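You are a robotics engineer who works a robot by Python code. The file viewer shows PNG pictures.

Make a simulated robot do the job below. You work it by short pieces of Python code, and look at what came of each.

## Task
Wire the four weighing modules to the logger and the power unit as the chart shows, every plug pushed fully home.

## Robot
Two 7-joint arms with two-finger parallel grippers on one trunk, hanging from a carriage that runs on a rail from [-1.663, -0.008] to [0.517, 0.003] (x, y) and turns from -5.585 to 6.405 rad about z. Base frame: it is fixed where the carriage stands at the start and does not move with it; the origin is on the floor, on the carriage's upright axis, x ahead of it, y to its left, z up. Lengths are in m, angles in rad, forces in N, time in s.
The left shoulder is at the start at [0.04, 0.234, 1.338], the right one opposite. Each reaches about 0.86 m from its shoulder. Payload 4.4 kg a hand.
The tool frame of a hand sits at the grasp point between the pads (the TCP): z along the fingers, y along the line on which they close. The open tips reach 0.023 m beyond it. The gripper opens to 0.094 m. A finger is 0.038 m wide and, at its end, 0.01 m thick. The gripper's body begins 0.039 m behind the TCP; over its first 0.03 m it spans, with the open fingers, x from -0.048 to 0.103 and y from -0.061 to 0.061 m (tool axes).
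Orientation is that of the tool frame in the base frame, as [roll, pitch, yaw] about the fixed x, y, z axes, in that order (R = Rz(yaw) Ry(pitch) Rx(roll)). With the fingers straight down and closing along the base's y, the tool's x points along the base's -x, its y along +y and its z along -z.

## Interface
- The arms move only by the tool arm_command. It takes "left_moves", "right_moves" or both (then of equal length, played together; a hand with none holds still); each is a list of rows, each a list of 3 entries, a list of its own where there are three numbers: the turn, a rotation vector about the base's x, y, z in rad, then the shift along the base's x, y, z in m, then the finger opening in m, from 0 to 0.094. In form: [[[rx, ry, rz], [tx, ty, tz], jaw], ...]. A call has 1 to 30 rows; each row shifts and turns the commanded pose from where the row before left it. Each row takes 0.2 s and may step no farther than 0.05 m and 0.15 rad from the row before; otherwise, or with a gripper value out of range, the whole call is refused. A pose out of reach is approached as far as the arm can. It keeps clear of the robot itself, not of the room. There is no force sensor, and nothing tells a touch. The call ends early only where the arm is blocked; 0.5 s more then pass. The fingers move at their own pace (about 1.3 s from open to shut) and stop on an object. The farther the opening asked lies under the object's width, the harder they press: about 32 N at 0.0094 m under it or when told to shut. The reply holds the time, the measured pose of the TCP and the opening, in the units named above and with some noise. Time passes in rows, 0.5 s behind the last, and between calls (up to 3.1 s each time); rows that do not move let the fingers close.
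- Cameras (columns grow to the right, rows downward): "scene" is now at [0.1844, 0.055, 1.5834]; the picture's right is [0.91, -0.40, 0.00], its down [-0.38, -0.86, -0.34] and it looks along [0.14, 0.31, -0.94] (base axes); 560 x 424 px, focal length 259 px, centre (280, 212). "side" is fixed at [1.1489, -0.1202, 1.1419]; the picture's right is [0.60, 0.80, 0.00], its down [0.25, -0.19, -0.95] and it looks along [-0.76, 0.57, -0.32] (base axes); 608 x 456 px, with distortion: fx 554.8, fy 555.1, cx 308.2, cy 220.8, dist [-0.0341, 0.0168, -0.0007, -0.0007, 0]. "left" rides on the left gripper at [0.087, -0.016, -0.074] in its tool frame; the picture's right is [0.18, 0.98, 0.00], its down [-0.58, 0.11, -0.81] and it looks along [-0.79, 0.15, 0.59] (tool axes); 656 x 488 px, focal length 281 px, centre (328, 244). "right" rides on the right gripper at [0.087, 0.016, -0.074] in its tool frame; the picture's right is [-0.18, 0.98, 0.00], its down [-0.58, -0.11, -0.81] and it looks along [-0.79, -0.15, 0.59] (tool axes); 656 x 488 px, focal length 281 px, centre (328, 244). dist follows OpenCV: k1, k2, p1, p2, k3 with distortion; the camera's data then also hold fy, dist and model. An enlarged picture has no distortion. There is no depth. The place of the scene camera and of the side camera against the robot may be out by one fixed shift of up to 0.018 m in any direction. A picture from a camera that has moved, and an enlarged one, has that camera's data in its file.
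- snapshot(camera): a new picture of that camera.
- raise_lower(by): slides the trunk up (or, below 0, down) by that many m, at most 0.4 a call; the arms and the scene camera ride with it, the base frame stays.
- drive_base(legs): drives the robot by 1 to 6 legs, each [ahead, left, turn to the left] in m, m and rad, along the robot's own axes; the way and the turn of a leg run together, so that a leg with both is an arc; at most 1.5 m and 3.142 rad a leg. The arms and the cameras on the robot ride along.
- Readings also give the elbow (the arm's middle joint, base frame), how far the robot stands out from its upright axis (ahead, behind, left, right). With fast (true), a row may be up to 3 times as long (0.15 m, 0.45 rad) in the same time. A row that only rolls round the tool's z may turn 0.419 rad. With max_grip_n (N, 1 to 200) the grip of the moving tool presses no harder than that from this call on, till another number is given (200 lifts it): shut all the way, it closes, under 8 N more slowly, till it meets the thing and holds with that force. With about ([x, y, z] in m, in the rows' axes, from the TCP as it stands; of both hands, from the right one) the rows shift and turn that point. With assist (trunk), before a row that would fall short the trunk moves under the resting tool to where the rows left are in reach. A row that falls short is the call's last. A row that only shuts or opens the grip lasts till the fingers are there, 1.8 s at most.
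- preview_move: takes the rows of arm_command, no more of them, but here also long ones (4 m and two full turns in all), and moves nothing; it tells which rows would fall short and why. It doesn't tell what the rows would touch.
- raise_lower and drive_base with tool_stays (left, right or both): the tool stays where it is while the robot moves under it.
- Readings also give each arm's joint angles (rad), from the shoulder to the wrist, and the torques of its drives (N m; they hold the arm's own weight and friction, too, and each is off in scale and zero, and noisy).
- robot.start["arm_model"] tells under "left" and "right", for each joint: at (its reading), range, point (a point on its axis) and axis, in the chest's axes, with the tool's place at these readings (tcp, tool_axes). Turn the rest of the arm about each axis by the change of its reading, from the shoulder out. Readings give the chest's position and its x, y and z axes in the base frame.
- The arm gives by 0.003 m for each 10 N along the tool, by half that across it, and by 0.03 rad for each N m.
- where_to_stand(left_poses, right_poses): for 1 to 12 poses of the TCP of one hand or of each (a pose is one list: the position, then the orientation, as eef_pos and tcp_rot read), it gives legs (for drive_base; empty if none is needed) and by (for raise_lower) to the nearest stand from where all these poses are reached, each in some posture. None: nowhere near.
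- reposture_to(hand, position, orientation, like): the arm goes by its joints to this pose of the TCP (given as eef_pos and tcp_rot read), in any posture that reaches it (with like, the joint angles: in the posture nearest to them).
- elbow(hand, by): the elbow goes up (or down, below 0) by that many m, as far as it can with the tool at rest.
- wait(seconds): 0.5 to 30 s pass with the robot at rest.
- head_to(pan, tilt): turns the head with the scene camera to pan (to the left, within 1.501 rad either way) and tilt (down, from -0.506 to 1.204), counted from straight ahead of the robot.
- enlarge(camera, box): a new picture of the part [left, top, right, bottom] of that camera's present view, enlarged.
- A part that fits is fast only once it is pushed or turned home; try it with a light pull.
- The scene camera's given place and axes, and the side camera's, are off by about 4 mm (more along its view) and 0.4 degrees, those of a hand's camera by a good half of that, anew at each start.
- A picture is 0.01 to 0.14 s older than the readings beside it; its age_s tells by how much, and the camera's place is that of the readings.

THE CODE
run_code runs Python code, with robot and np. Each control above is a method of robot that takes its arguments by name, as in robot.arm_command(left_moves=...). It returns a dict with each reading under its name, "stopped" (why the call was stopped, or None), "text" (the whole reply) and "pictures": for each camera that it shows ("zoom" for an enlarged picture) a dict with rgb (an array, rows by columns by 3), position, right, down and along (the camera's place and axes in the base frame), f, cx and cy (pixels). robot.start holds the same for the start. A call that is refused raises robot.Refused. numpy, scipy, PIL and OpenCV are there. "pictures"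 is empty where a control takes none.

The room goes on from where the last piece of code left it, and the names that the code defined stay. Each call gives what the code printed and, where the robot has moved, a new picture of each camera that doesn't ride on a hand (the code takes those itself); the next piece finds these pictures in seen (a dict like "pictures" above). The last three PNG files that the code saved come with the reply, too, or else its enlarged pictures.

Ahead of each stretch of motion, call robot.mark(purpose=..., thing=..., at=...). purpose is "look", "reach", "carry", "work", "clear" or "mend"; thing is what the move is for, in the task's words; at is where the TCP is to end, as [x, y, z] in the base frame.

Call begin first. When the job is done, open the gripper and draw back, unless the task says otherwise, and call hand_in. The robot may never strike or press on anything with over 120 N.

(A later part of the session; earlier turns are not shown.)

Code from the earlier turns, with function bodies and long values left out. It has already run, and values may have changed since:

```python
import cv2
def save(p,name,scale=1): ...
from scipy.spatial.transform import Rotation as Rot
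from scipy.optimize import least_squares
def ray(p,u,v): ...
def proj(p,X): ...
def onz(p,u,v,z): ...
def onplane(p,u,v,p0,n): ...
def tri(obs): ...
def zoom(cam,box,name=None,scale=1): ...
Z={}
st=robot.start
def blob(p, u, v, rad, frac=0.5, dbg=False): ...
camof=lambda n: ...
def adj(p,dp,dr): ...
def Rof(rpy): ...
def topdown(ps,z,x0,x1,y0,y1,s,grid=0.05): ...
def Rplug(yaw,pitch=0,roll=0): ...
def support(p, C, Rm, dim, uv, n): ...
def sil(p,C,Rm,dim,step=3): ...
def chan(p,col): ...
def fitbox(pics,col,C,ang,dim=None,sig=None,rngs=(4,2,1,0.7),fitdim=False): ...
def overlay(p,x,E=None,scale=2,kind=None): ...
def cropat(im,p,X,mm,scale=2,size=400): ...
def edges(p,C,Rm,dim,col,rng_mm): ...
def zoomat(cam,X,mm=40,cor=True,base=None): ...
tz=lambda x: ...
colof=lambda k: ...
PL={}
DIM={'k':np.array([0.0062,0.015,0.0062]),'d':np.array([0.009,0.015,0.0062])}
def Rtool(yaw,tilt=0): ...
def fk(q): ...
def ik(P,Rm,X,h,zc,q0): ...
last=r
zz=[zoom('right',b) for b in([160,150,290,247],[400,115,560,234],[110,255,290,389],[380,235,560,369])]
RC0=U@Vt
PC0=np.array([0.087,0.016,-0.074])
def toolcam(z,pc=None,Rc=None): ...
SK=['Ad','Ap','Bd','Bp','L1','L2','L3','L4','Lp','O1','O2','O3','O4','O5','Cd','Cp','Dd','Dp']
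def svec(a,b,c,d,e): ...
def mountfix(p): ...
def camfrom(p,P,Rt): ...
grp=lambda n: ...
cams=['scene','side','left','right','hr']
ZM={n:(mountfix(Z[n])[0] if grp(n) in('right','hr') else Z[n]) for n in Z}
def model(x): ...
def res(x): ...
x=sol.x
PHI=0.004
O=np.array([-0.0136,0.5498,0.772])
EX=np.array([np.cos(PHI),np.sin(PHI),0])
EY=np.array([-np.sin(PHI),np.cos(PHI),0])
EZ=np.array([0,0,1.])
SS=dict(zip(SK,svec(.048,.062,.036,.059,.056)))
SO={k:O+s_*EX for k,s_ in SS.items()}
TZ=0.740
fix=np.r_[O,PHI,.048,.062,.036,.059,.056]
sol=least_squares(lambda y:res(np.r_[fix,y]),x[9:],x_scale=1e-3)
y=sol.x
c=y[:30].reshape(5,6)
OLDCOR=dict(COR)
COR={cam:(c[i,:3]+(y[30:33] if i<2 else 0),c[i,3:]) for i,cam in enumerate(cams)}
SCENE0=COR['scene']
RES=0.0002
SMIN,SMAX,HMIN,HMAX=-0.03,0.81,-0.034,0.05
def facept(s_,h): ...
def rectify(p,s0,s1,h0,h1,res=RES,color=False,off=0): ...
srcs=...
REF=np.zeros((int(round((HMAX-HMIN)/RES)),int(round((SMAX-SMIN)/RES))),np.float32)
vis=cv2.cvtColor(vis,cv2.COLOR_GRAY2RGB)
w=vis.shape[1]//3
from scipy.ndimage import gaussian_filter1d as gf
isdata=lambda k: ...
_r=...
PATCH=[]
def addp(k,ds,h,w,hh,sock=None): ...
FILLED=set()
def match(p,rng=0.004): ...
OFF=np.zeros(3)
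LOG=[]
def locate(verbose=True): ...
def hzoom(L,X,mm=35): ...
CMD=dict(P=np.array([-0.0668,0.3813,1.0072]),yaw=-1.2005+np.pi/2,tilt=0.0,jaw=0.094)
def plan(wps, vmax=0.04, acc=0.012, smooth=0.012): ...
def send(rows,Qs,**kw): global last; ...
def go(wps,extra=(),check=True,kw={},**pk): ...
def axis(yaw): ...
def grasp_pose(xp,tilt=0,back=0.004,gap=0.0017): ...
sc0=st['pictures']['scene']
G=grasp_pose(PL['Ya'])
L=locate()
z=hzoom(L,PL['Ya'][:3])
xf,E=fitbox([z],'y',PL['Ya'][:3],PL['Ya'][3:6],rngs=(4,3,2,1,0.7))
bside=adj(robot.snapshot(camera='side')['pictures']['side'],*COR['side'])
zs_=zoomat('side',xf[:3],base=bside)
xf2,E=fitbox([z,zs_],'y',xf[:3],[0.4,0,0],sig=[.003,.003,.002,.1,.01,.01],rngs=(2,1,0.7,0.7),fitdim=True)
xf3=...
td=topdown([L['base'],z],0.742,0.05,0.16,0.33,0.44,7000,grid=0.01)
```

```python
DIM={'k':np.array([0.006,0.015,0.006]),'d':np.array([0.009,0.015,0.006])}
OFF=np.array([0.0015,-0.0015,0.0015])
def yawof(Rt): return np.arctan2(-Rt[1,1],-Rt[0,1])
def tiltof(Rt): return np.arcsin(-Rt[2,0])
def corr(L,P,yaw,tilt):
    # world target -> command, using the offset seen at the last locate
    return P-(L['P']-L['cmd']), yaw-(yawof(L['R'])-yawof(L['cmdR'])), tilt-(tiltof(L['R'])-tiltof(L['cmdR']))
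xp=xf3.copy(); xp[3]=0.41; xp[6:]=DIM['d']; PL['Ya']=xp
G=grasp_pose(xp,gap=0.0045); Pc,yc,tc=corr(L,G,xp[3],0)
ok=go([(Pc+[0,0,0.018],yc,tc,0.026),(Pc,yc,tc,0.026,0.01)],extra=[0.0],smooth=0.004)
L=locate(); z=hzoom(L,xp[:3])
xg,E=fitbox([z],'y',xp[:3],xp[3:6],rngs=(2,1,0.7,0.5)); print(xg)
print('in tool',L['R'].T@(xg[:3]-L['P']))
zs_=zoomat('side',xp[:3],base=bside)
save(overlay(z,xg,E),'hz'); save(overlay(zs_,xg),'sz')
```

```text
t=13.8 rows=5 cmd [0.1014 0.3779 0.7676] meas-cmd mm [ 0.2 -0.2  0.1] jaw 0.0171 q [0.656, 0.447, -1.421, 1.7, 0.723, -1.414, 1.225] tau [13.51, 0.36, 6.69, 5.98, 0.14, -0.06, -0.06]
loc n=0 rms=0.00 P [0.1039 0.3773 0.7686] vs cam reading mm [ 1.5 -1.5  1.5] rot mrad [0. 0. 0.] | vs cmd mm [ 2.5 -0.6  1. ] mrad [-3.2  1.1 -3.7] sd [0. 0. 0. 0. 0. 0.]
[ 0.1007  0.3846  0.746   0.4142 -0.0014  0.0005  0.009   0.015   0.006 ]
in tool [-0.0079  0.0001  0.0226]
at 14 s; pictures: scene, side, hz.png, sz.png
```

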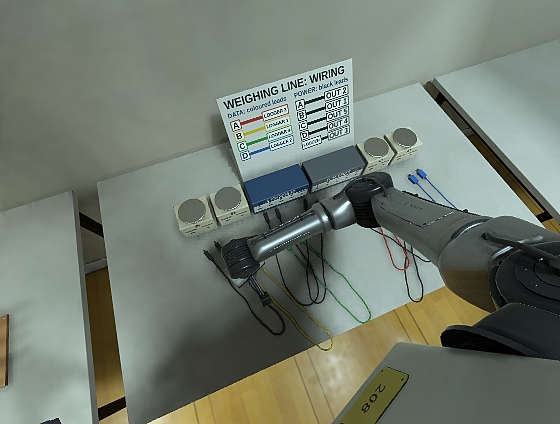

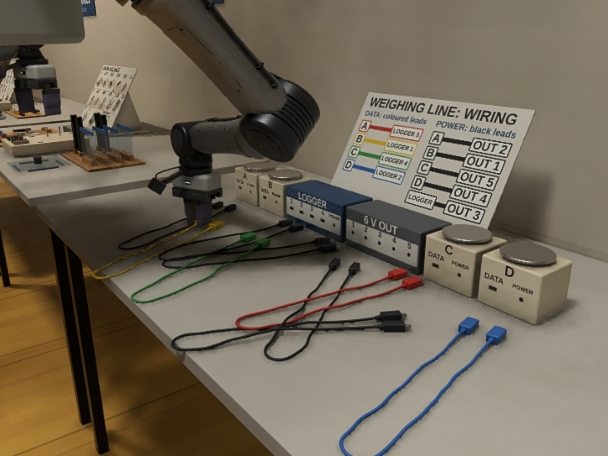

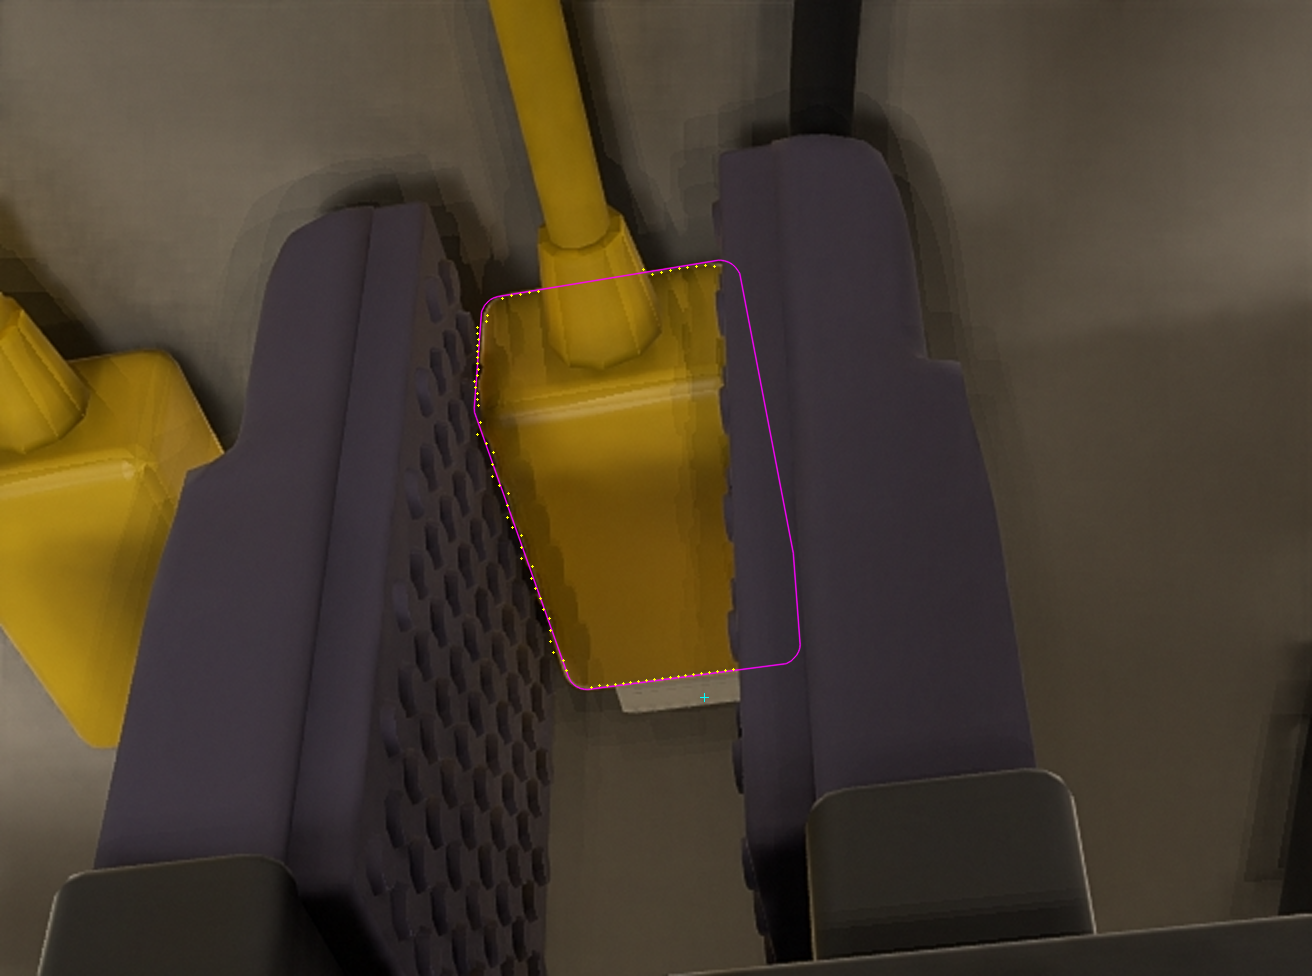

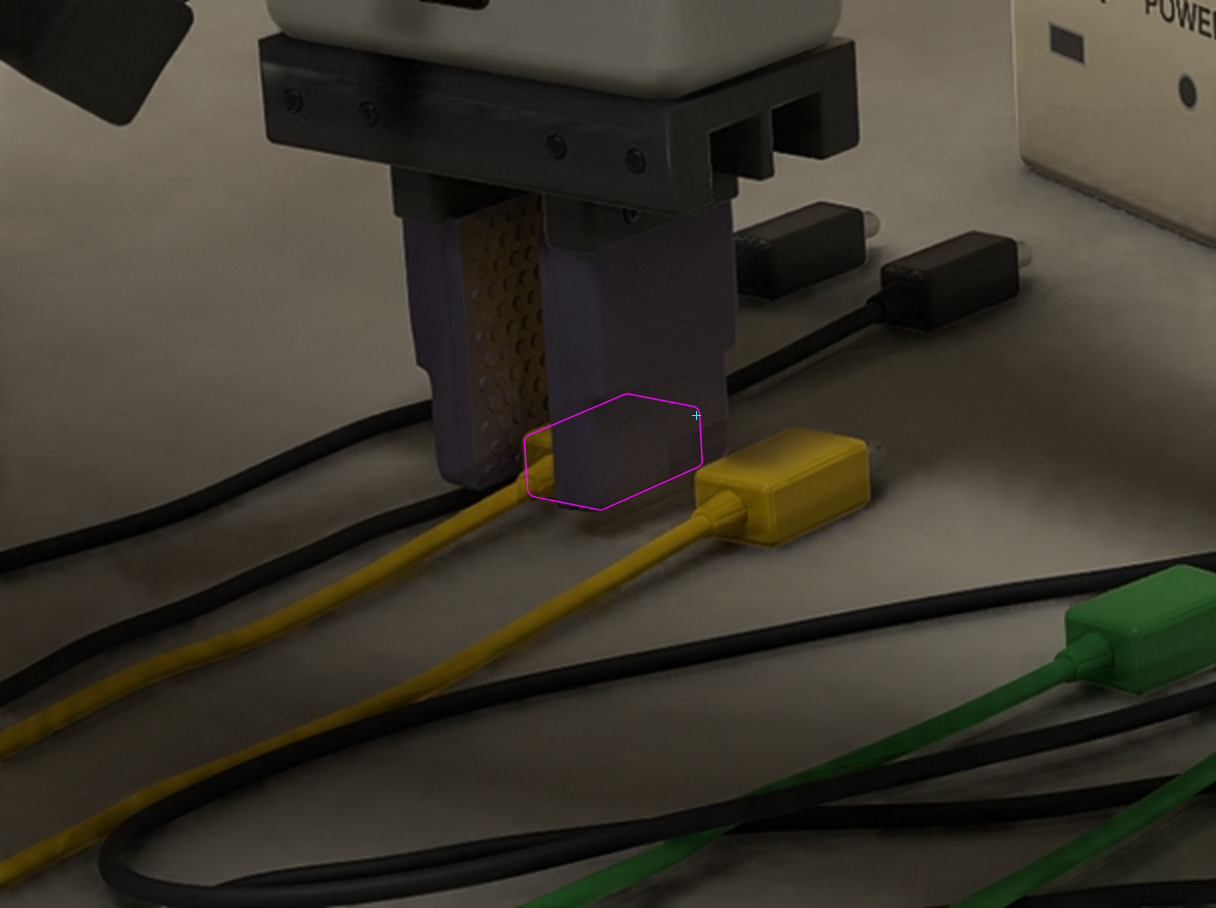

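```python
RPT=np.array([[0,-1,0],[-1,0,0],[0,0,-1.]]).T   # plug axes in tool axes at zero tilt (columns: x,y,z of plug)
def inhand(L,col,H,rngs=(2,1,0.6,0.5),sz=0.0003,sp=0.008):
    # H: dict(c=centre in tool, R=plug axes in tool). Fit in a level pseudo-world.
    global ALLEDGE
    z=hzoom(L,L['P']+L['R']@H['c'],28)
    Rw=H['R'].T; q=camfrom(z,-Rw@H['c'],Rw); ALLEDGE=True
    xh,E=fitbox([q],col,np.zeros(3),[0,0,0],sig=[0.0003,0.003,sz,0.006,sp,0.005],rngs=rngs); ALLEDGE=False
    H2=dict(c=H['c']+H['R']@xh[:3],R=H['R']@Rplug(*xh[3:6]))
    print('inhand shift mm',(xh[:3]*1000).round(2),'ang deg',np.degrees(xh[3:6]).round(2),'c',H2['c'])
    return H2,overlay(q,xh,E)
def plugworld(L,H):
    C=L['P']+L['R']@H['c']; Rm=L['R']@H['R']; return C,Rm
def report(L,H,k):
    C,Rm=plugworld(L,H); F=C+Rm[:,1]*0.015; d=F-SO[k]; e=Rot.from_matrix(Rm).as_euler('ZXY')-[PHI,0,0]
    print('front face vs socket mm: side %.2f gap %.2f up %.2f'%(d@EX*1000,-d@EY*1000,d[2]*1000),'yaw,pitch,roll deg',np.degrees(e).round(2)); return np.array([d@EX,-d@EY,d[2]]),e
def seat_pose(H,k,gap):
    # tool pose with the plug's front face 'gap' before socket k
    Rw=Rplug(PHI)@H['R'].T; yaw,tilt=yawof(Rw),tiltof(Rw); Rt=Rtool(yaw,tilt)
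    return SO[k]-gap*EY-Rt@(H['c']+H['R'][:,1]*0.015),yaw,tilt
H=dict(c=np.array([-0.007,0,0.0217]),R=RPT.copy())
H,im=inhand(L,'y',H)
Ps,ys,ts=seat_pose(H,'Bd',0.021); Lh=LOG[-2]; Pc,yc,tc=corr(Lh,Ps,ys,ts)
robot.mark(purpose='carry',thing='yellow data lead to module B DATA',at=Ps.tolist())
P0=CMD['P'].copy()
ok=go([(P0+[0,0.004,0.03],CMD['yaw']-0.03,CMD['tilt'],0),(Pc+[0,-0.05,0.008],yc,tc,0),(Pc,yc,tc,0,0.018)],vmax=0.03)
L=locate(); H,im=inhand(L,'y',H); report(L,H,'Bd')
def marksock(p,k,scale=2,im=None):
    im=cv2.resize(np.asarray(p['rgb']),None,fx=scale,fy=scale,interpolation=cv2.INTER_CUBIC) if im is None else im
    if isdata(k): Q=np.array([[-6.5,-2.75],[6.5,-2.75],[6.5,2.75],[-6.5,2.75]])/1000
    else: a=np.linspace(0,2*np.pi,24); Q=np.c_[np.cos(a),np.sin(a)]*0.00325
    V=proj(p,facept(SS[k]+Q[:,0],Q[:,1])); cv2.polylines(im,[np.round((V*scale-0.5)*16).astype(np.int32)],True,(0,255,0),1,cv2.LINE_AA,4); return im
z=hzoom(L,L['P']+L['R']@H['c'],28)
save(L['base'],'hb',1.5); save(marksock(z,'Bd',im=im),'hz')
C,Rm=plugworld(L,H); zs_=zoomat('side',SO['Bd'],base=bside)
save(marksock(zs_,'Bd',im=overlay(zs_,np.r_[C,Rot.from_matrix(Rm).as_euler('ZXY'),DIM['d']])),'sz')
```

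```text
inhand shift mm [-0.21  0.21 -0.25] ang deg [ 0.12 -0.35 -0.07] c [-0.0072  0.0002  0.022 ]
t=16.3 rows=10 cmd [0.0949 0.5081 0.794 ] meas-cmd mm [-1.2  0.  -1. ] jaw 0.017 q [0.752, 0.403, -1.236, 1.412, 0.838, -1.415, 1.306] tau [16.88, 1.36, 7.35, 5.5, 0.06, -0.04, -0.15]
loc n=14 rms=0.18 P [0.0954 0.507  0.7947] vs cam reading mm [ 1.5 -1.3  2.6] rot mrad [ 1.3 -1.5 -1.3] | vs cmd mm [ 0.5 -1.1  0.8] mrad [-2.   0.8  1.2] sd [0.14 0.1  0.11 1.7  0.63 0.86]
inhand shift mm [-0.1   0.45 -0.26] ang deg [ 0.14 -0.44 -0.05] c [-0.0077  0.0003  0.0222]
front face vs socket mm: side -1.49 gap 20.44 up 0.50 yaw,pitch,roll deg [ 0.03 -0.34 -0.08]
at 16 s; pictures: scene, side, hb.png, hz.png, sz.png
```

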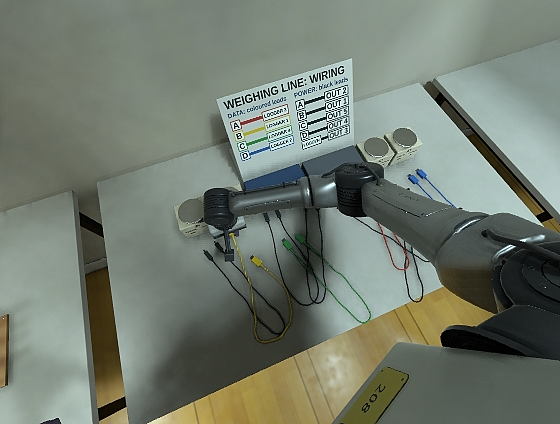

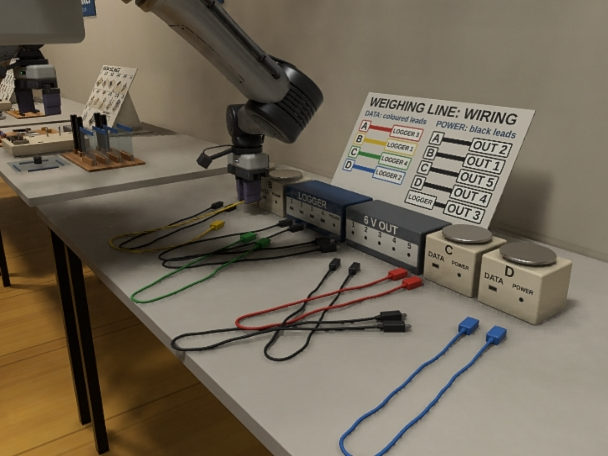

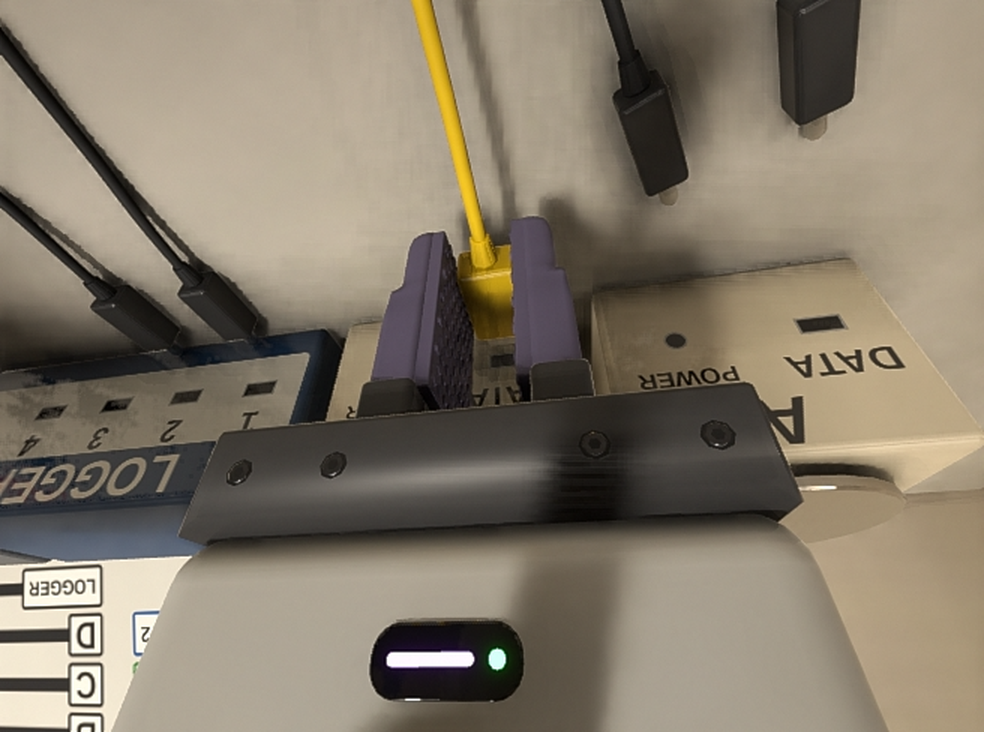

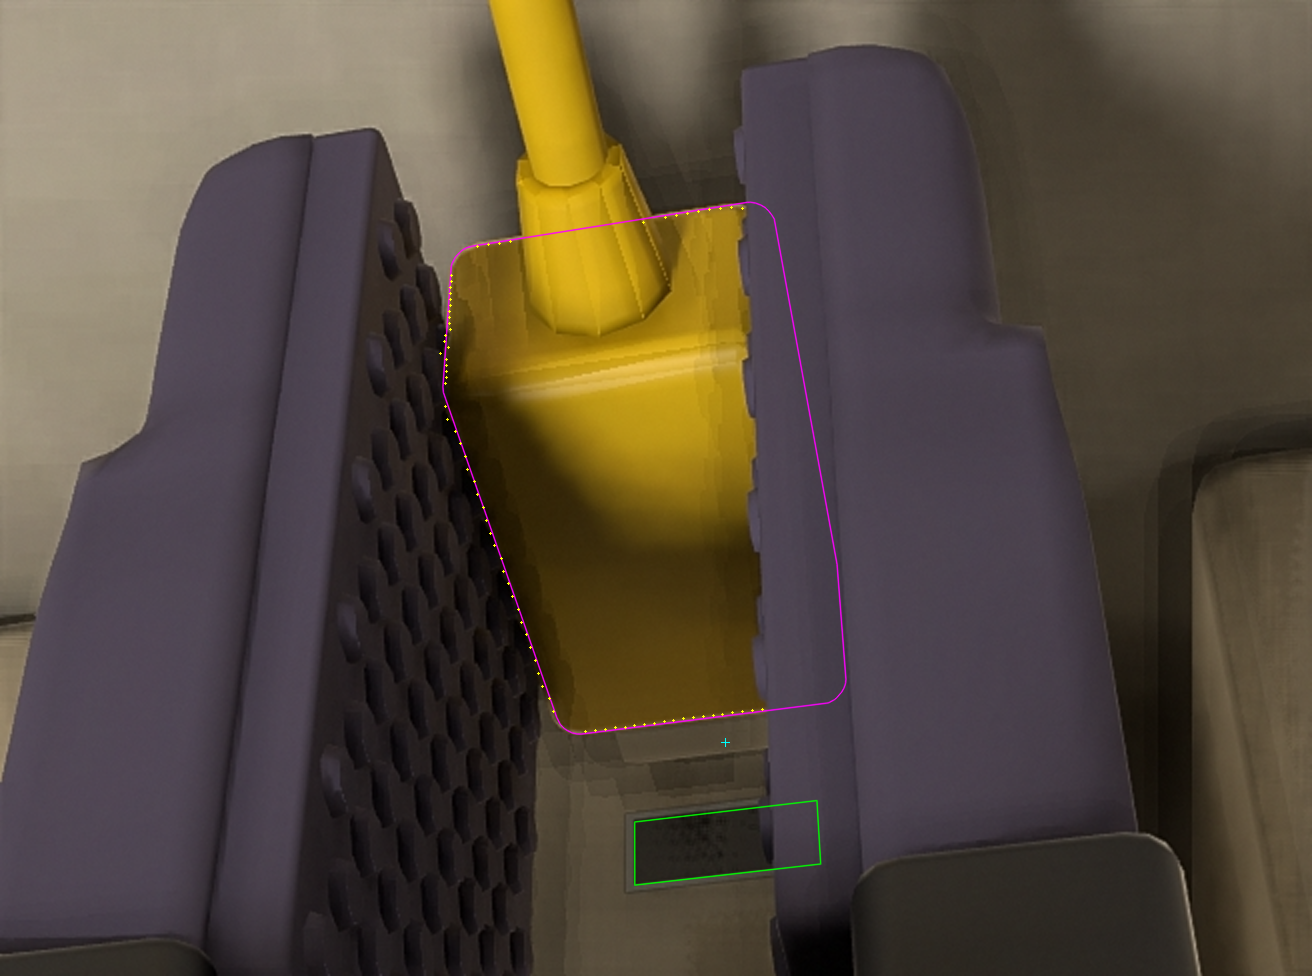

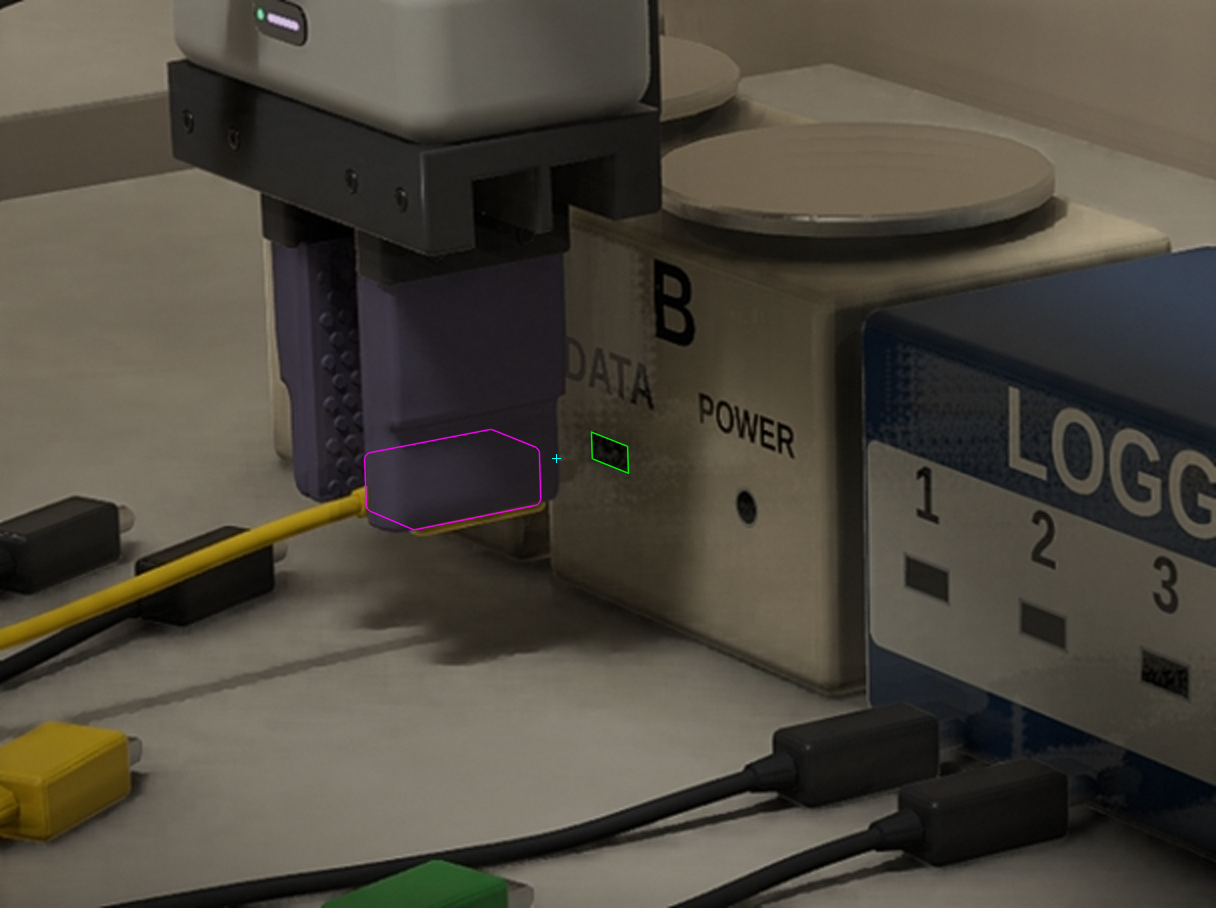

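```python
C,Rm=plugworld(L,H); e=Rot.from_matrix(Rm).as_euler('ZXY')
xj,E=fitbox([z,zs_],'y',C,e,sig=[.0004,.003,.002,.006,.02,.005],rngs=(1.5,1,0.6,0.5)); print((xj[:3]-C)*1000,np.degrees(xj[3:6]),[len(a[2]) for a in E])
im=overlay(zs_,xj,E,scale=4); im=(255*(im/255.)**0.55).astype(np.uint8)
def drawfingers(im,p,L,w,scale):
    for sg in(-1,1):
        for Q in([[0.0187,sg*w/2,-0.02],[0.0187,sg*w/2,0.023],[-0.0187,sg*w/2,0.023],[-0.0187,sg*w/2,-0.02]],):
            V=proj(p,L['P']+np.array(Q)@L['R'].T); cv2.polylines(im,[np.round((V*scale-0.5)*16).astype(np.int32)],False,(0,255,255),1,cv2.LINE_AA,4)
    for y_ in(-.039,-.0215,.0215,.039):
        cv2.drawMarker(im,tuple(np.round(proj(p,L['P']+L['R']@[0.0261,y_,-0.0472])*scale-0.5).astype(int)),(0,255,255),0,9,1)
    return im
drawfingers(im,zs_,L,0.018,4); marksock(zs_,'Bd',4,im)
save(im[100:1200,300:1400],'sz')
save((255*(overlay(z,xj,E)/255.)**0.55).astype(np.uint8),'hz')
```

```text
[ 0.2738  0.9422 -0.9736] [ 0.349  -0.2353 -0.0311] [76, 8]
at 16 s; pictures: sz.png, hz.png
```

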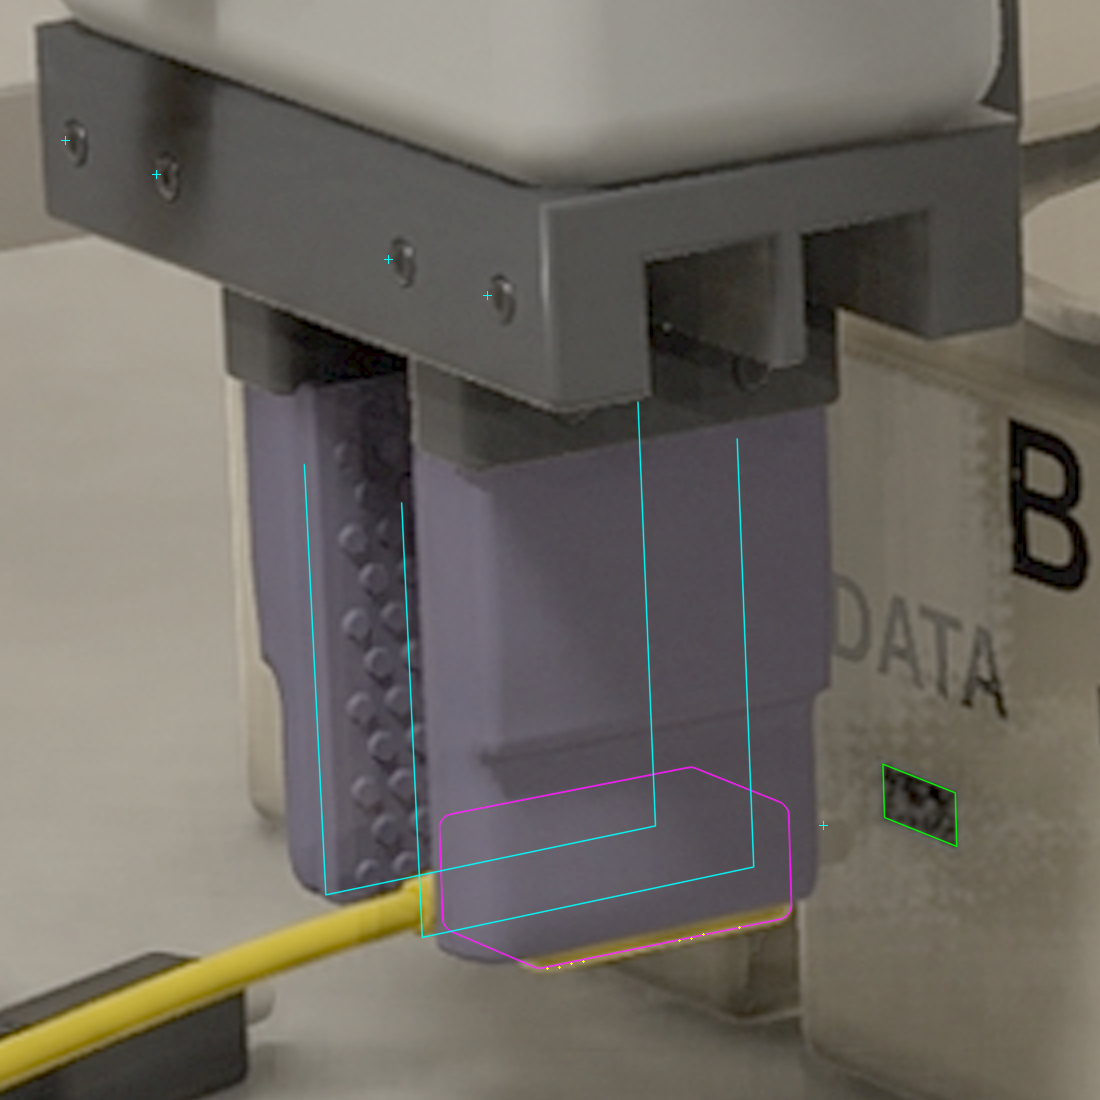

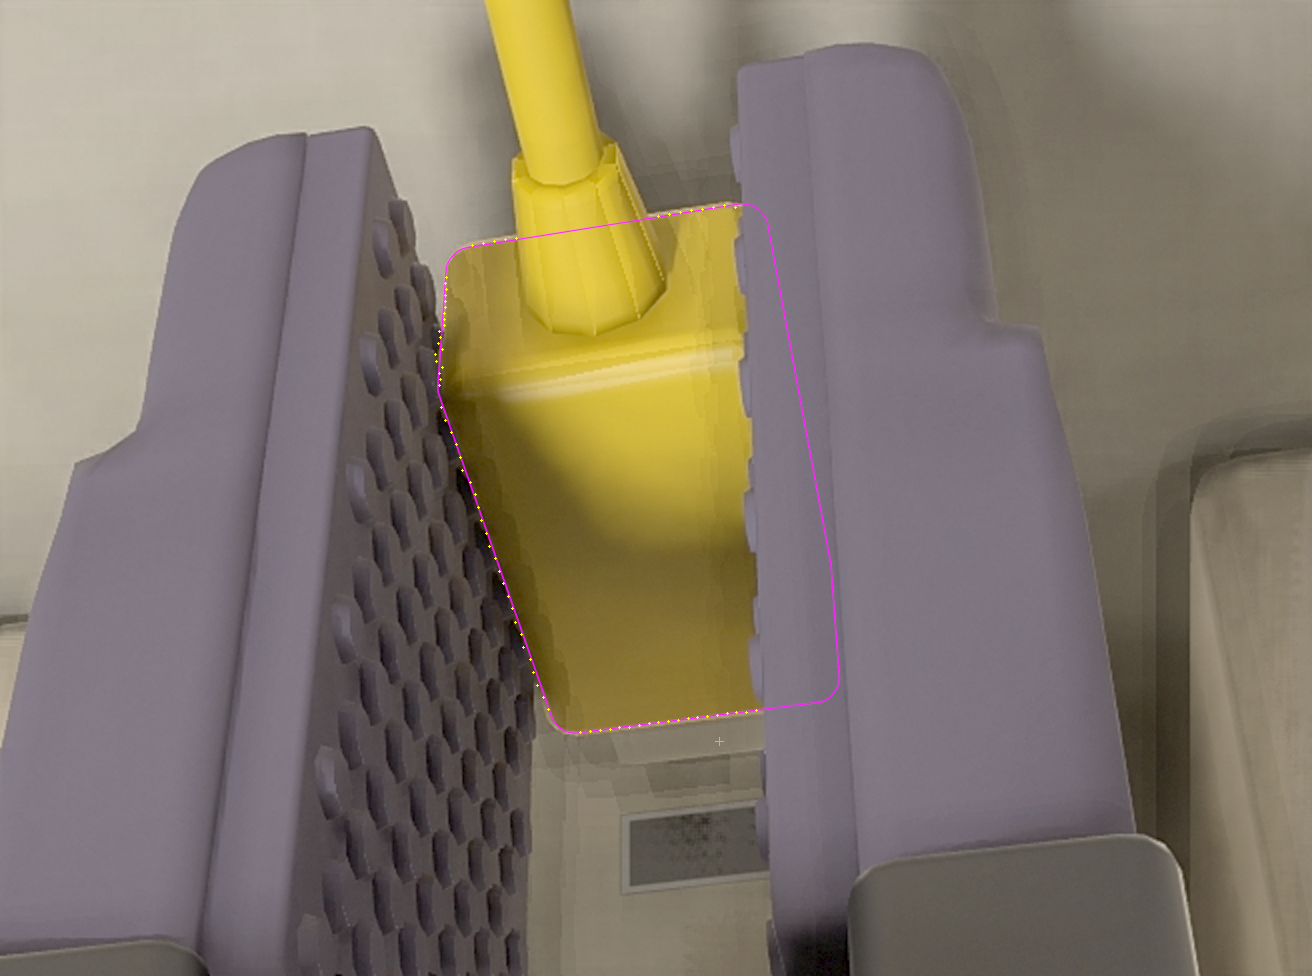

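```python
Rcw=np.array([L['base'][a] for a in('right','down','along')]); Pcw=L['base']['position']
SB=[((73+300)/4,(142+100)/4),((165+300)/4,(177+100)/4),((400+300)/4,(261+100)/4),((500+300)/4,(298+100)/4)]
def res(x):
    pc=PC0+x[:3]; Rc=(Rot.from_rotvec(x[3:6]).as_matrix()@RC0.T).T; bx,bz,a,b,cx_,cz,c_,hw,hx,hz=x[6:]
    F=[(0,[hx,-hw,hz],(389,133),2),(0,[-hx,-hw,hz],(656,548),2),(1,[hx,hw,hz],(1224-984,100),2),(1,[-hx,hw,hz],(1164-984,512),4),
       (2,[bx,-a,bz],(268,325),1),(2,[bx,-b,bz],(609,298),1),(3,[bx,b,bz],(1075-984,331),1),(3,[bx,a,bz],(1524-984,295),1),
       (2,[cx_,-c_,cz],(45,560),1.5),(3,[cx_,c_,cz],(1838-984,541),1.5)]
    r=[(proj(toolcam(zz[i],pc,Rc),np.array(X))*1.5-q)/s for i,X,q,s in F]
    Rt=Rcw.T@Rc; P=Pcw-Rt@pc
    for y_,q in zip((a,b,-b,-a),SB): r.append((proj(zs_,P+Rt@[bx,y_,bz])-q)/0.7)
    for X,q in(([hx,hw-0.0469+0.0085,hz],(335,903)),([hx,-(hw-0.0469+0.0085),hz],(437,946))): r.append((proj(zs_,P+Rt@X)-(np.array(q)+[300,100])/4)/1.0)
    return np.r_[np.concatenate(r),x[:3]/0.0025,x[3:6]/0.003,(cx_-bx+0.001)/0.001,(hw-0.0475)/0.0008,(hx-0.0188)/0.0005,(hz-0.023)/0.0001]
s=least_squares(res,np.r_[np.zeros(6),0.026,-0.048,0.04,0.02,0.025,-0.06,0.048,0.047,0.019,0.023],x_scale=1e-3); print(s.x,s.fun.round(1))
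PC=PC0+s.x[:3]; RC=(Rot.from_rotvec(s.x[3:6]).as_matrix()@RC0.T).T; print(PC); BOLT=s.x[6:10]
OFF=np.array([0.0015,-0.0005,0.001])
L=locate()
H=dict(c=L['R'].T@(xj[:3]-L['P']),R=L['R'].T@Rplug(*xj[3:6])); print(H['c']); report(L,H,'Bd')
P1,y1,t1=corr(L,*seat_pose(H,'Bd',0.015)); P2=corr(L,*seat_pose(H,'Bd',0.006))[0]
robot.mark(purpose='work',thing='yellow plug into module B DATA',at=seat_pose(H,'Bd',0)[0].tolist())
ok=go([(P1,y1,t1,0),(P2,y1,t1,0)],vmax=0.004,smooth=0.001)
L=locate(); H2,im=inhand(L,'y',H,sz=0.0001); report(L,H2,'Bd')
z=hzoom(L,L['P']+L['R']@H['c'],28); save(marksock(z,'Bd',im=(255*(im/255.)**0.6).astype(np.uint8)),'hz')
def sideview(L,H,k,col,name='sz'):
    C,Rm=plugworld(L,H); zs_=zoomat('side',(C+SO[k])/2,base=bside)
    im=overlay(zs_,np.r_[C,Rot.from_matrix(Rm).as_euler('ZXY'),DIM['k' if col=='k' else 'd']],scale=3); im=(255*(im/255.)**0.6).astype(np.uint8)
    marksock(zs_,k,3,im)
    for y_ in(-BOLT[2],-BOLT[3],BOLT[3],BOLT[2]): cv2.drawMarker(im,tuple(np.round(proj(zs_,L['P']+L['R']@[BOLT[0],y_,BOLT[1]])*3-0.5).astype(int)),(0,255,255),0,9,1)
    for y_ in(-0.015,-0.023): cv2.drawMarker(im,tuple(np.round(proj(zs_,C+Rm[:,1]*y_)*3-0.5).astype(int)),(255,0,0),0,9,1)
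    im=cropat(im,zs_,(C+SO[k])/2+[0,-0.01,0.022],62,scale=3,size=976)
    if name: save(im,name)
    return im
sideview(L,H2,'Bd','y');
```

```text
[ 0.0003  0.0012 -0.0025  0.0008 -0.0005  0.001   0.0263 -0.0479  0.0395  0.0217  0.0256 -0.0581  0.0473  0.0478  0.0186  0.023 ] [-0.1  1.1 -0.3 -0.4 -0.5 -0.9 -0.2  1.4 -0.3  0.2  0.5 -0.   0.4 -0.  -0.3  0.2  0.  -0.6  0.   0.4 -0.6  0.3 -0.4 -0.1 -0.2  0.8 -0.3  0.6 -0.   0.1 -0.3
  0.5  0.1  0.5 -1.   0.3 -0.2  0.3  0.2  0.4 -0.3  0. ]
[ 0.0873  0.0172 -0.0765]
loc n=14 rms=0.18 P [0.0956 0.508  0.7936] vs cam reading mm [ 1.6 -0.3  1.4] rot mrad [ 1.2 -1.6 -1.3] | vs cmd mm [ 0.7 -0.1 -0.4] mrad [-2.1  0.7  1.1] sd [0.14 0.1  0.11 1.7  0.63 0.86]
[-0.0076  0.0002  0.022 ]
front face vs socket mm: side -1.24 gap 19.50 up -0.45 yaw,pitch,roll deg [ 0.12 -0.24 -0.03]
t=17.4 rows=4 cmd [0.096  0.5215 0.7943] meas-cmd mm [ 0.6 -2.4 -1.6] jaw 0.017 q [0.764, 0.4, -1.23, 1.377, 0.843, -1.407, 1.278] tau [17.87, 1.12, 7.8, 5.33, -0.22, 0.1, -0.15]
loc n=16 rms=0.17 P [0.0977 0.5195 0.7936] vs cam reading mm [ 1.7 -0.7  0.7] rot mrad [0.7 0.4 1.3] | vs cmd mm [ 1.7 -2.  -0.8] mrad [ 1.7 -1.1  5.6] sd [0.13 0.08 0.08 1.64 0.61 0.84]
inhand shift mm [-0.04 -0.    0.  ] ang deg [-0.01 -0.    0.08] c [-0.0076  0.0003  0.022 ]
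front face vs socket mm: side 0.87 gap 7.82 up -0.27 yaw,pitch,roll deg [ 0.24  0.22 -0.06]
at 17 s; pictures: scene, side, hz.png, sz.png
```

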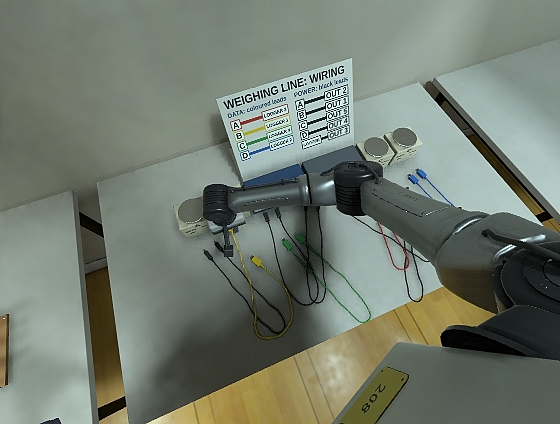

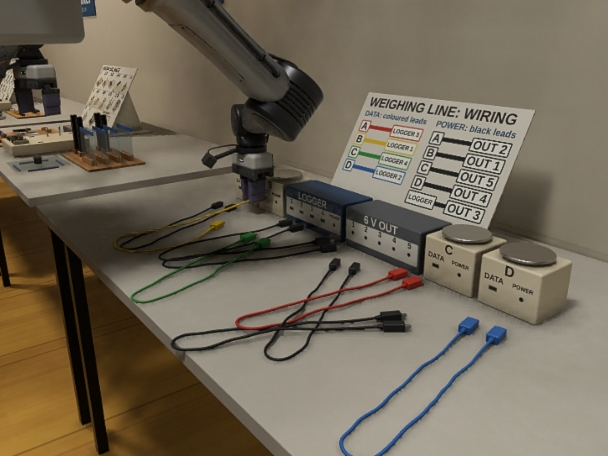

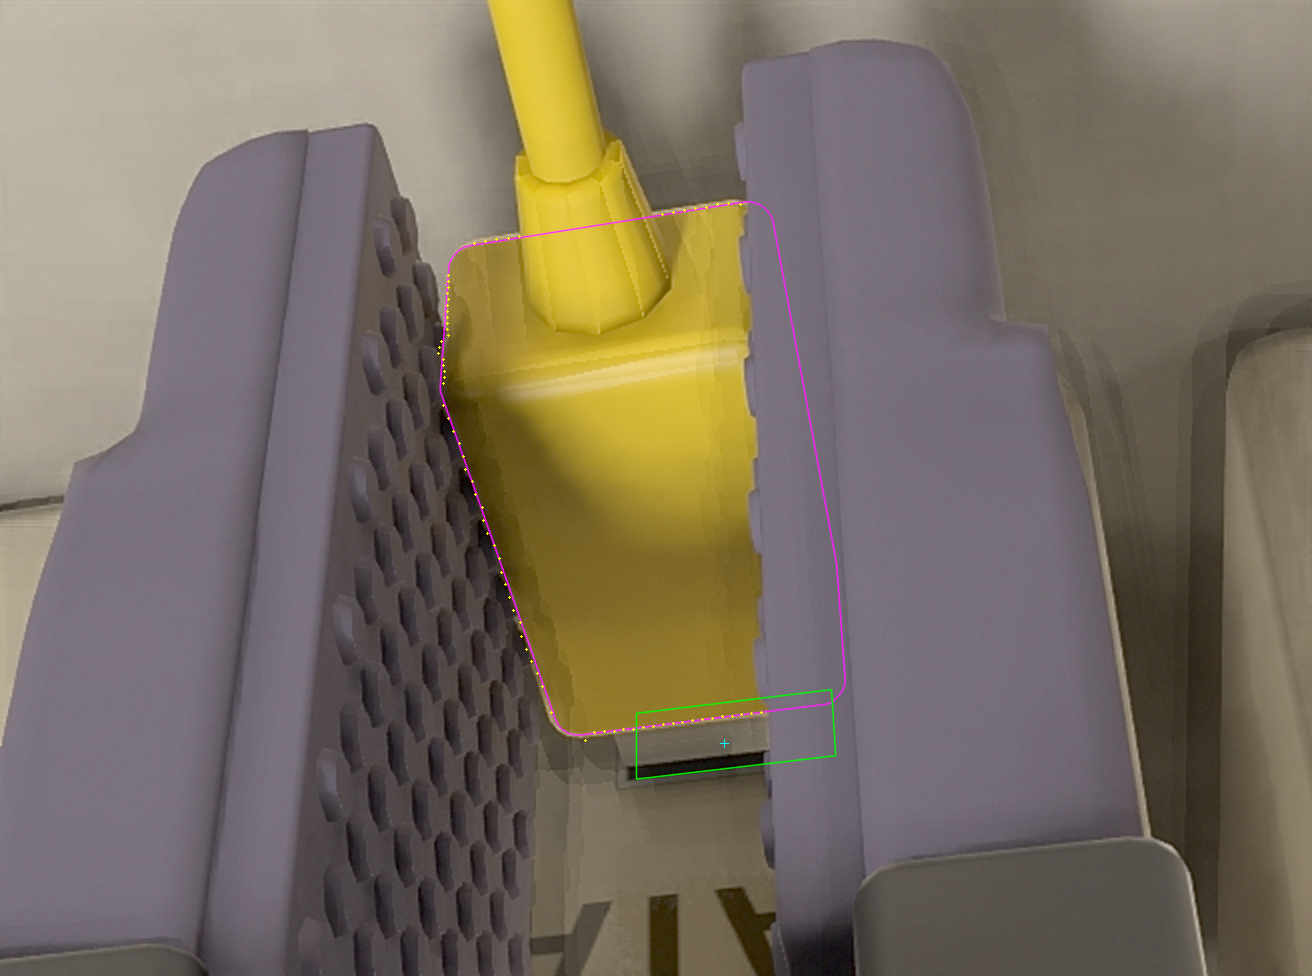

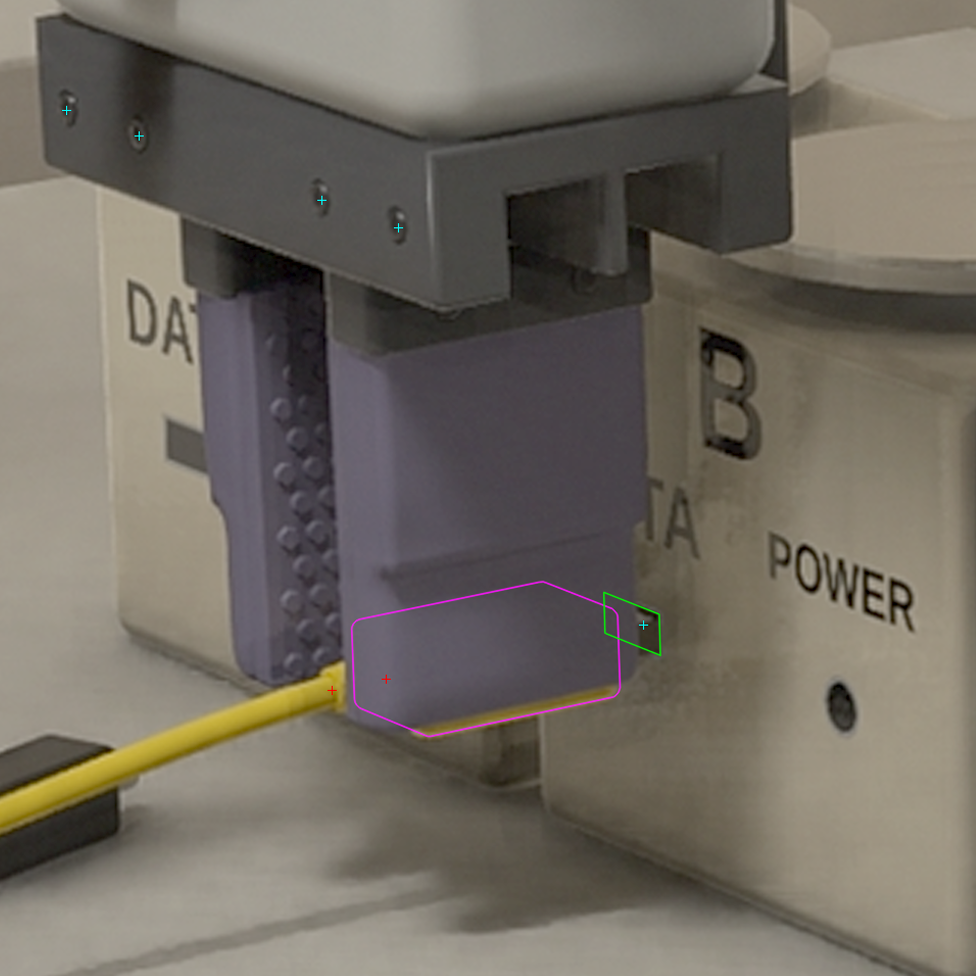

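```python
def devshift(devs='ABLOCD'):
    out={}
    for d,ss in(('A',[0.024]),('B',[0.134]),('L',[0.25,0.33]),('O',[0.45,0.53]),('C',[0.644]),('D',[0.754])):
        if d not in devs: continue
        r=[]
        for s_ in ss:
            p=zoomat('side',facept(s_,0.012),base=bside)
            for X,uv,P_ in match(p,0.006):
                if P_['dev']==d: Y=onplane(p,*uv,O,EY)-X; r.append([P_['s']*1000,Y@EX*1000,Y[2]*1000])
        out[d]=np.array(r)
        print(d,len(r),np.median(r,0)[1:].round(2) if r else None,end='; ')
    print(); return out
o=devshift(); print(o['B'])
for p in L['zs']:
    for X,uv,P_ in match(p,0.002):
        Y=onplane(p,*uv,O,EY)-X; print(P_['dev'],P_['sock'],round(P_['s']*1000),round(P_['h']*1000),(np.array([Y@EX,Y[2]])*1000).round(2))
im,ok=rectify(z,SS['Bd']-0.02,SS['Bd']+0.02,-0.012,0.024,res=0.00005,color=True)
im=(255*(im/255.)**0.6).astype(np.uint8); cv2.rectangle(im,(400-130,480-55),(400+130,480+55),(0,255,0),1)
u=int((SS['Bd']-SMIN)/RES); v=int(HMAX/RES); rf=cv2.resize(REF[v-120:v+60,u-100:u+100],None,fx=4,fy=4,interpolation=cv2.INTER_CUBIC)
save(np.hstack([im,np.repeat(np.clip(rf*1.5,0,255)[...,None],3,2)]),'rect')
```

```text
A 1 [0.05 0.01]; B 4 [-0.13  0.  ]; L 32 [-0.01 -0.11]; O 30 [-0.12 -0.03]; C 7 [-0.05 -0.07]; D 7 [0.09 0.02]; 
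[[133.9161  -0.0633  -0.0231]
 [158.0344  -0.1612   0.0198]
 [149.0344  -0.118   -0.0028]
 [167.0344  -0.1417   0.0116]]
L L1 217 0 [ 0.71 -0.03]
L None 217 16 [-0.14  0.01]
L L2 253 0 [ 0.72 -0.16]
L None 253 16 [-0.07 -0.02]
L L3 289 0 [0.87 0.22]
L None 289 16 [-0.1  -0.04]
L L4 325 0 [ 0.76 -0.06]
L None 250 35 [-0.04 -0.06]
L None 268 35 [-0.08 -0.08]
L None 286 35 [-0.01 -0.03]
A Ad 0 0 [ 0.29 -0.04]
A None -9 16 [-0.06  0.04]
A None 9 16 [-0.06  0.03]
A None 24 35 [-0.05  0.03]
A Ap 48 0 [ 0.35 -0.07]
A None 57 16 [-0.08  0.02]
at 17 s; pictures: rect.png
```

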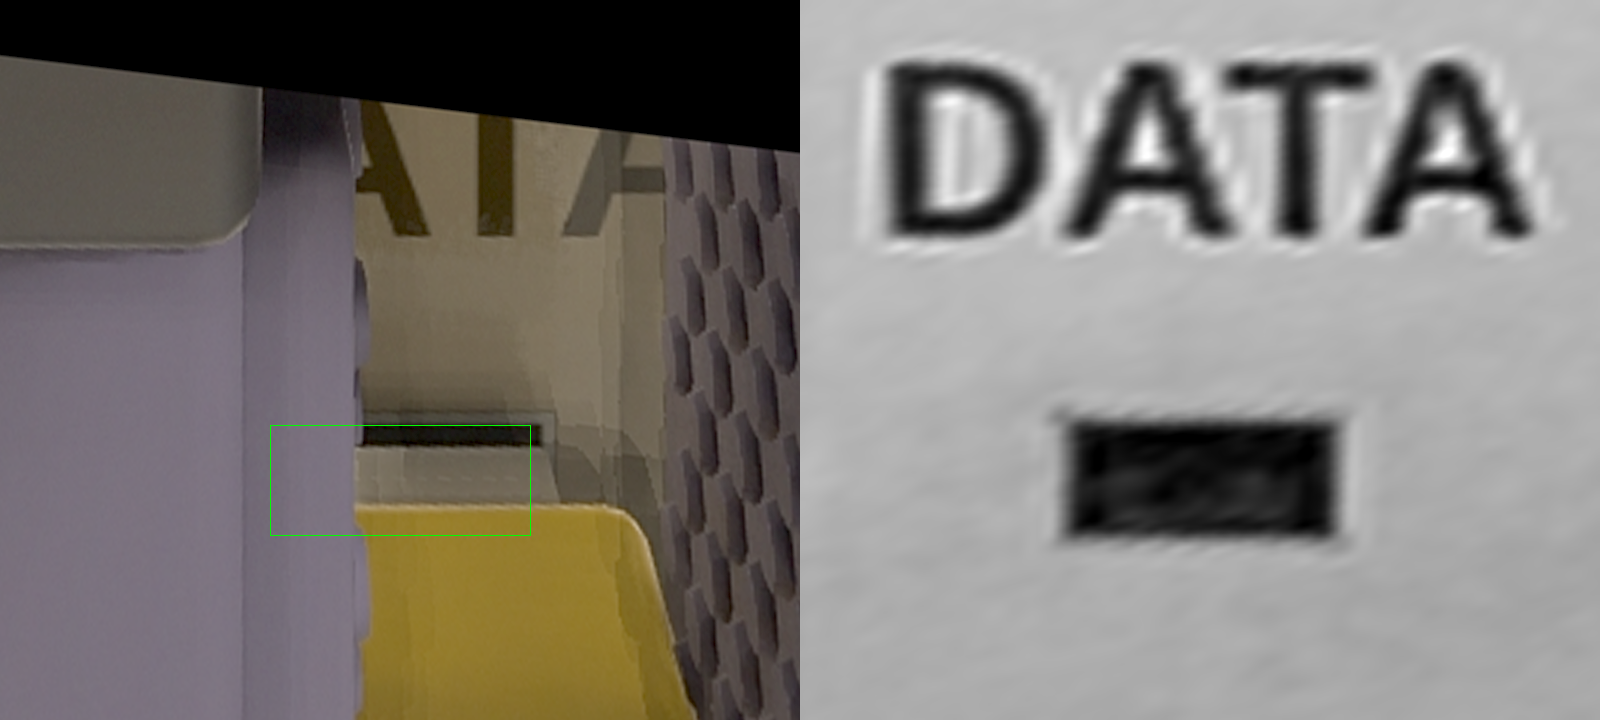

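```python
DLAB=0.0003
for P_ in PATCH:
    X=facept(P_['s'],P_['h'])
    if P_['sock'] is None: d=X-bside['position']; X=X+d*DLAB/(d@EY)
    P_['X']=X
def match(p,rng=0.004):
    out=[]; m=int(rng/RES)
    for P_ in PATCH:
        if P_['sock'] in FILLED: continue
        T=P_['T']; hh,w=T.shape; X=P_['X']; d=(X-p['position'])@p['along']; s0,h0,off=(X-O)@EX,X[2]-O[2],(X-O)@EY
        if d<0.03 or d>0.45 and p['f']<1000: continue
        uv=proj(p,X)
        if not(5<uv[0]<p['rgb'].shape[1]-5 and 5<uv[1]<p['rgb'].shape[0]-5): continue
        im,ok=rectify(p,s0-(w/2+m)*RES,s0+(w/2+m)*RES,h0-(hh/2+m)*RES,h0+(hh/2+m)*RES,off=off)
        if not ok[m:-m,m:-m].all(): continue
        c=cv2.matchTemplate(cv2.GaussianBlur(im,(0,0),1),cv2.GaussianBlur(T,(0,0),1),cv2.TM_CCOEFF_NORMED); _,mx,_,(i,j)=cv2.minMaxLoc(c)
        if mx<0.86 or i in(0,2*m) or j in(0,2*m): continue
        di=0.5*(c[j,i-1]-c[j,i+1])/(c[j,i-1]-2*mx+c[j,i+1]); dj=0.5*(c[j-1,i]-c[j+1,i])/(c[j-1,i]-2*mx+c[j+1,i])
        out.append((X,proj(p,X+(i+di-m)*RES*EX-(j+dj-m)*RES*EZ),P_))
    return out
def devshift(devs='ABLOCD'):
    out={}
    for d,ss in(('A',[0.024]),('B',[0.134]),('L',[0.25,0.33]),('O',[0.45,0.53]),('C',[0.644]),('D',[0.754])):
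        if d not in devs: continue
        r=[]
        for s_ in ss:
            p=zoomat('side',facept(s_,0.012),base=bside)
            for X,uv,P_ in match(p,0.006):
                if P_['dev']==d: Y=onplane(p,*uv,X,EY)-X; r.append([P_['s']*1000,Y@EX*1000,Y[2]*1000])
        out[d]=np.array(r); print('dev',d,len(r),np.median(r,0)[1:].round(2) if r else None,end='; ')
    print(); return out
L=locate(); report(L,H2,'Bd')
P1=CMD['P']+EY*0.0075+EZ*0.0002
ok=go([(P1,CMD['yaw'],CMD['tilt'],0)],vmax=0.003)
FILLED.add('Bd')
L=locate(); H3,im=inhand(L,'y',H2,sz=0.0001); report(L,H3,'Bd'); devshift('B')
z=hzoom(L,L['P']+L['R']@H3['c'],28); save(marksock(z,'Bd',im=(255*(im/255.)**0.6).astype(np.uint8)),'hz'); sideview(L,H3,'Bd','y');
```

```text
loc n=16 rms=0.06 P [0.0972 0.5198 0.7935] vs cam reading mm [ 1.2 -0.4  0.6] rot mrad [-0.   0.1  1.1] | vs cmd mm [ 1.3 -1.7 -0.9] mrad [ 0.9 -1.4  5.4] sd [0.1  0.07 0.08 1.55 0.49 0.65]
front face vs socket mm: side 0.44 gap 7.59 up -0.39 yaw,pitch,roll deg [ 0.23  0.17 -0.08]
t=18.4 rows=3 cmd [0.0959 0.529  0.7945] meas-cmd mm [-0.2 -5.9 -0.4] jaw 0.017 q [0.771, 0.393, -1.225, 1.356, 0.852, -1.407, 1.262] tau [20.57, 3.3, 9.1, 2.8, -1.49, 0.55, -0.17]
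loc n=15 rms=0.07 P [0.0967 0.5234 0.7937] vs cam reading mm [ 0.9 -1.2 -0.3] rot mrad [ 0.4  0.5 -0.1] | vs cmd mm [ 0.7 -5.6 -0.9] mrad [-6.6 -1.8  5.5] sd [0.11 0.07 0.07 1.59 0.57 0.75]
inhand shift mm [-0.01 -0.02  0.  ] ang deg [-0.01 -0.01  0.08] c [-0.0075  0.0003  0.022 ]
front face vs socket mm: side -0.14 gap 4.14 up -0.35 yaw,pitch,roll deg [ 0.23 -0.27 -0.02]
dev B 2 [-0.15  0.01];
at 18 s; pictures: scene, side, hz.png, sz.png
```

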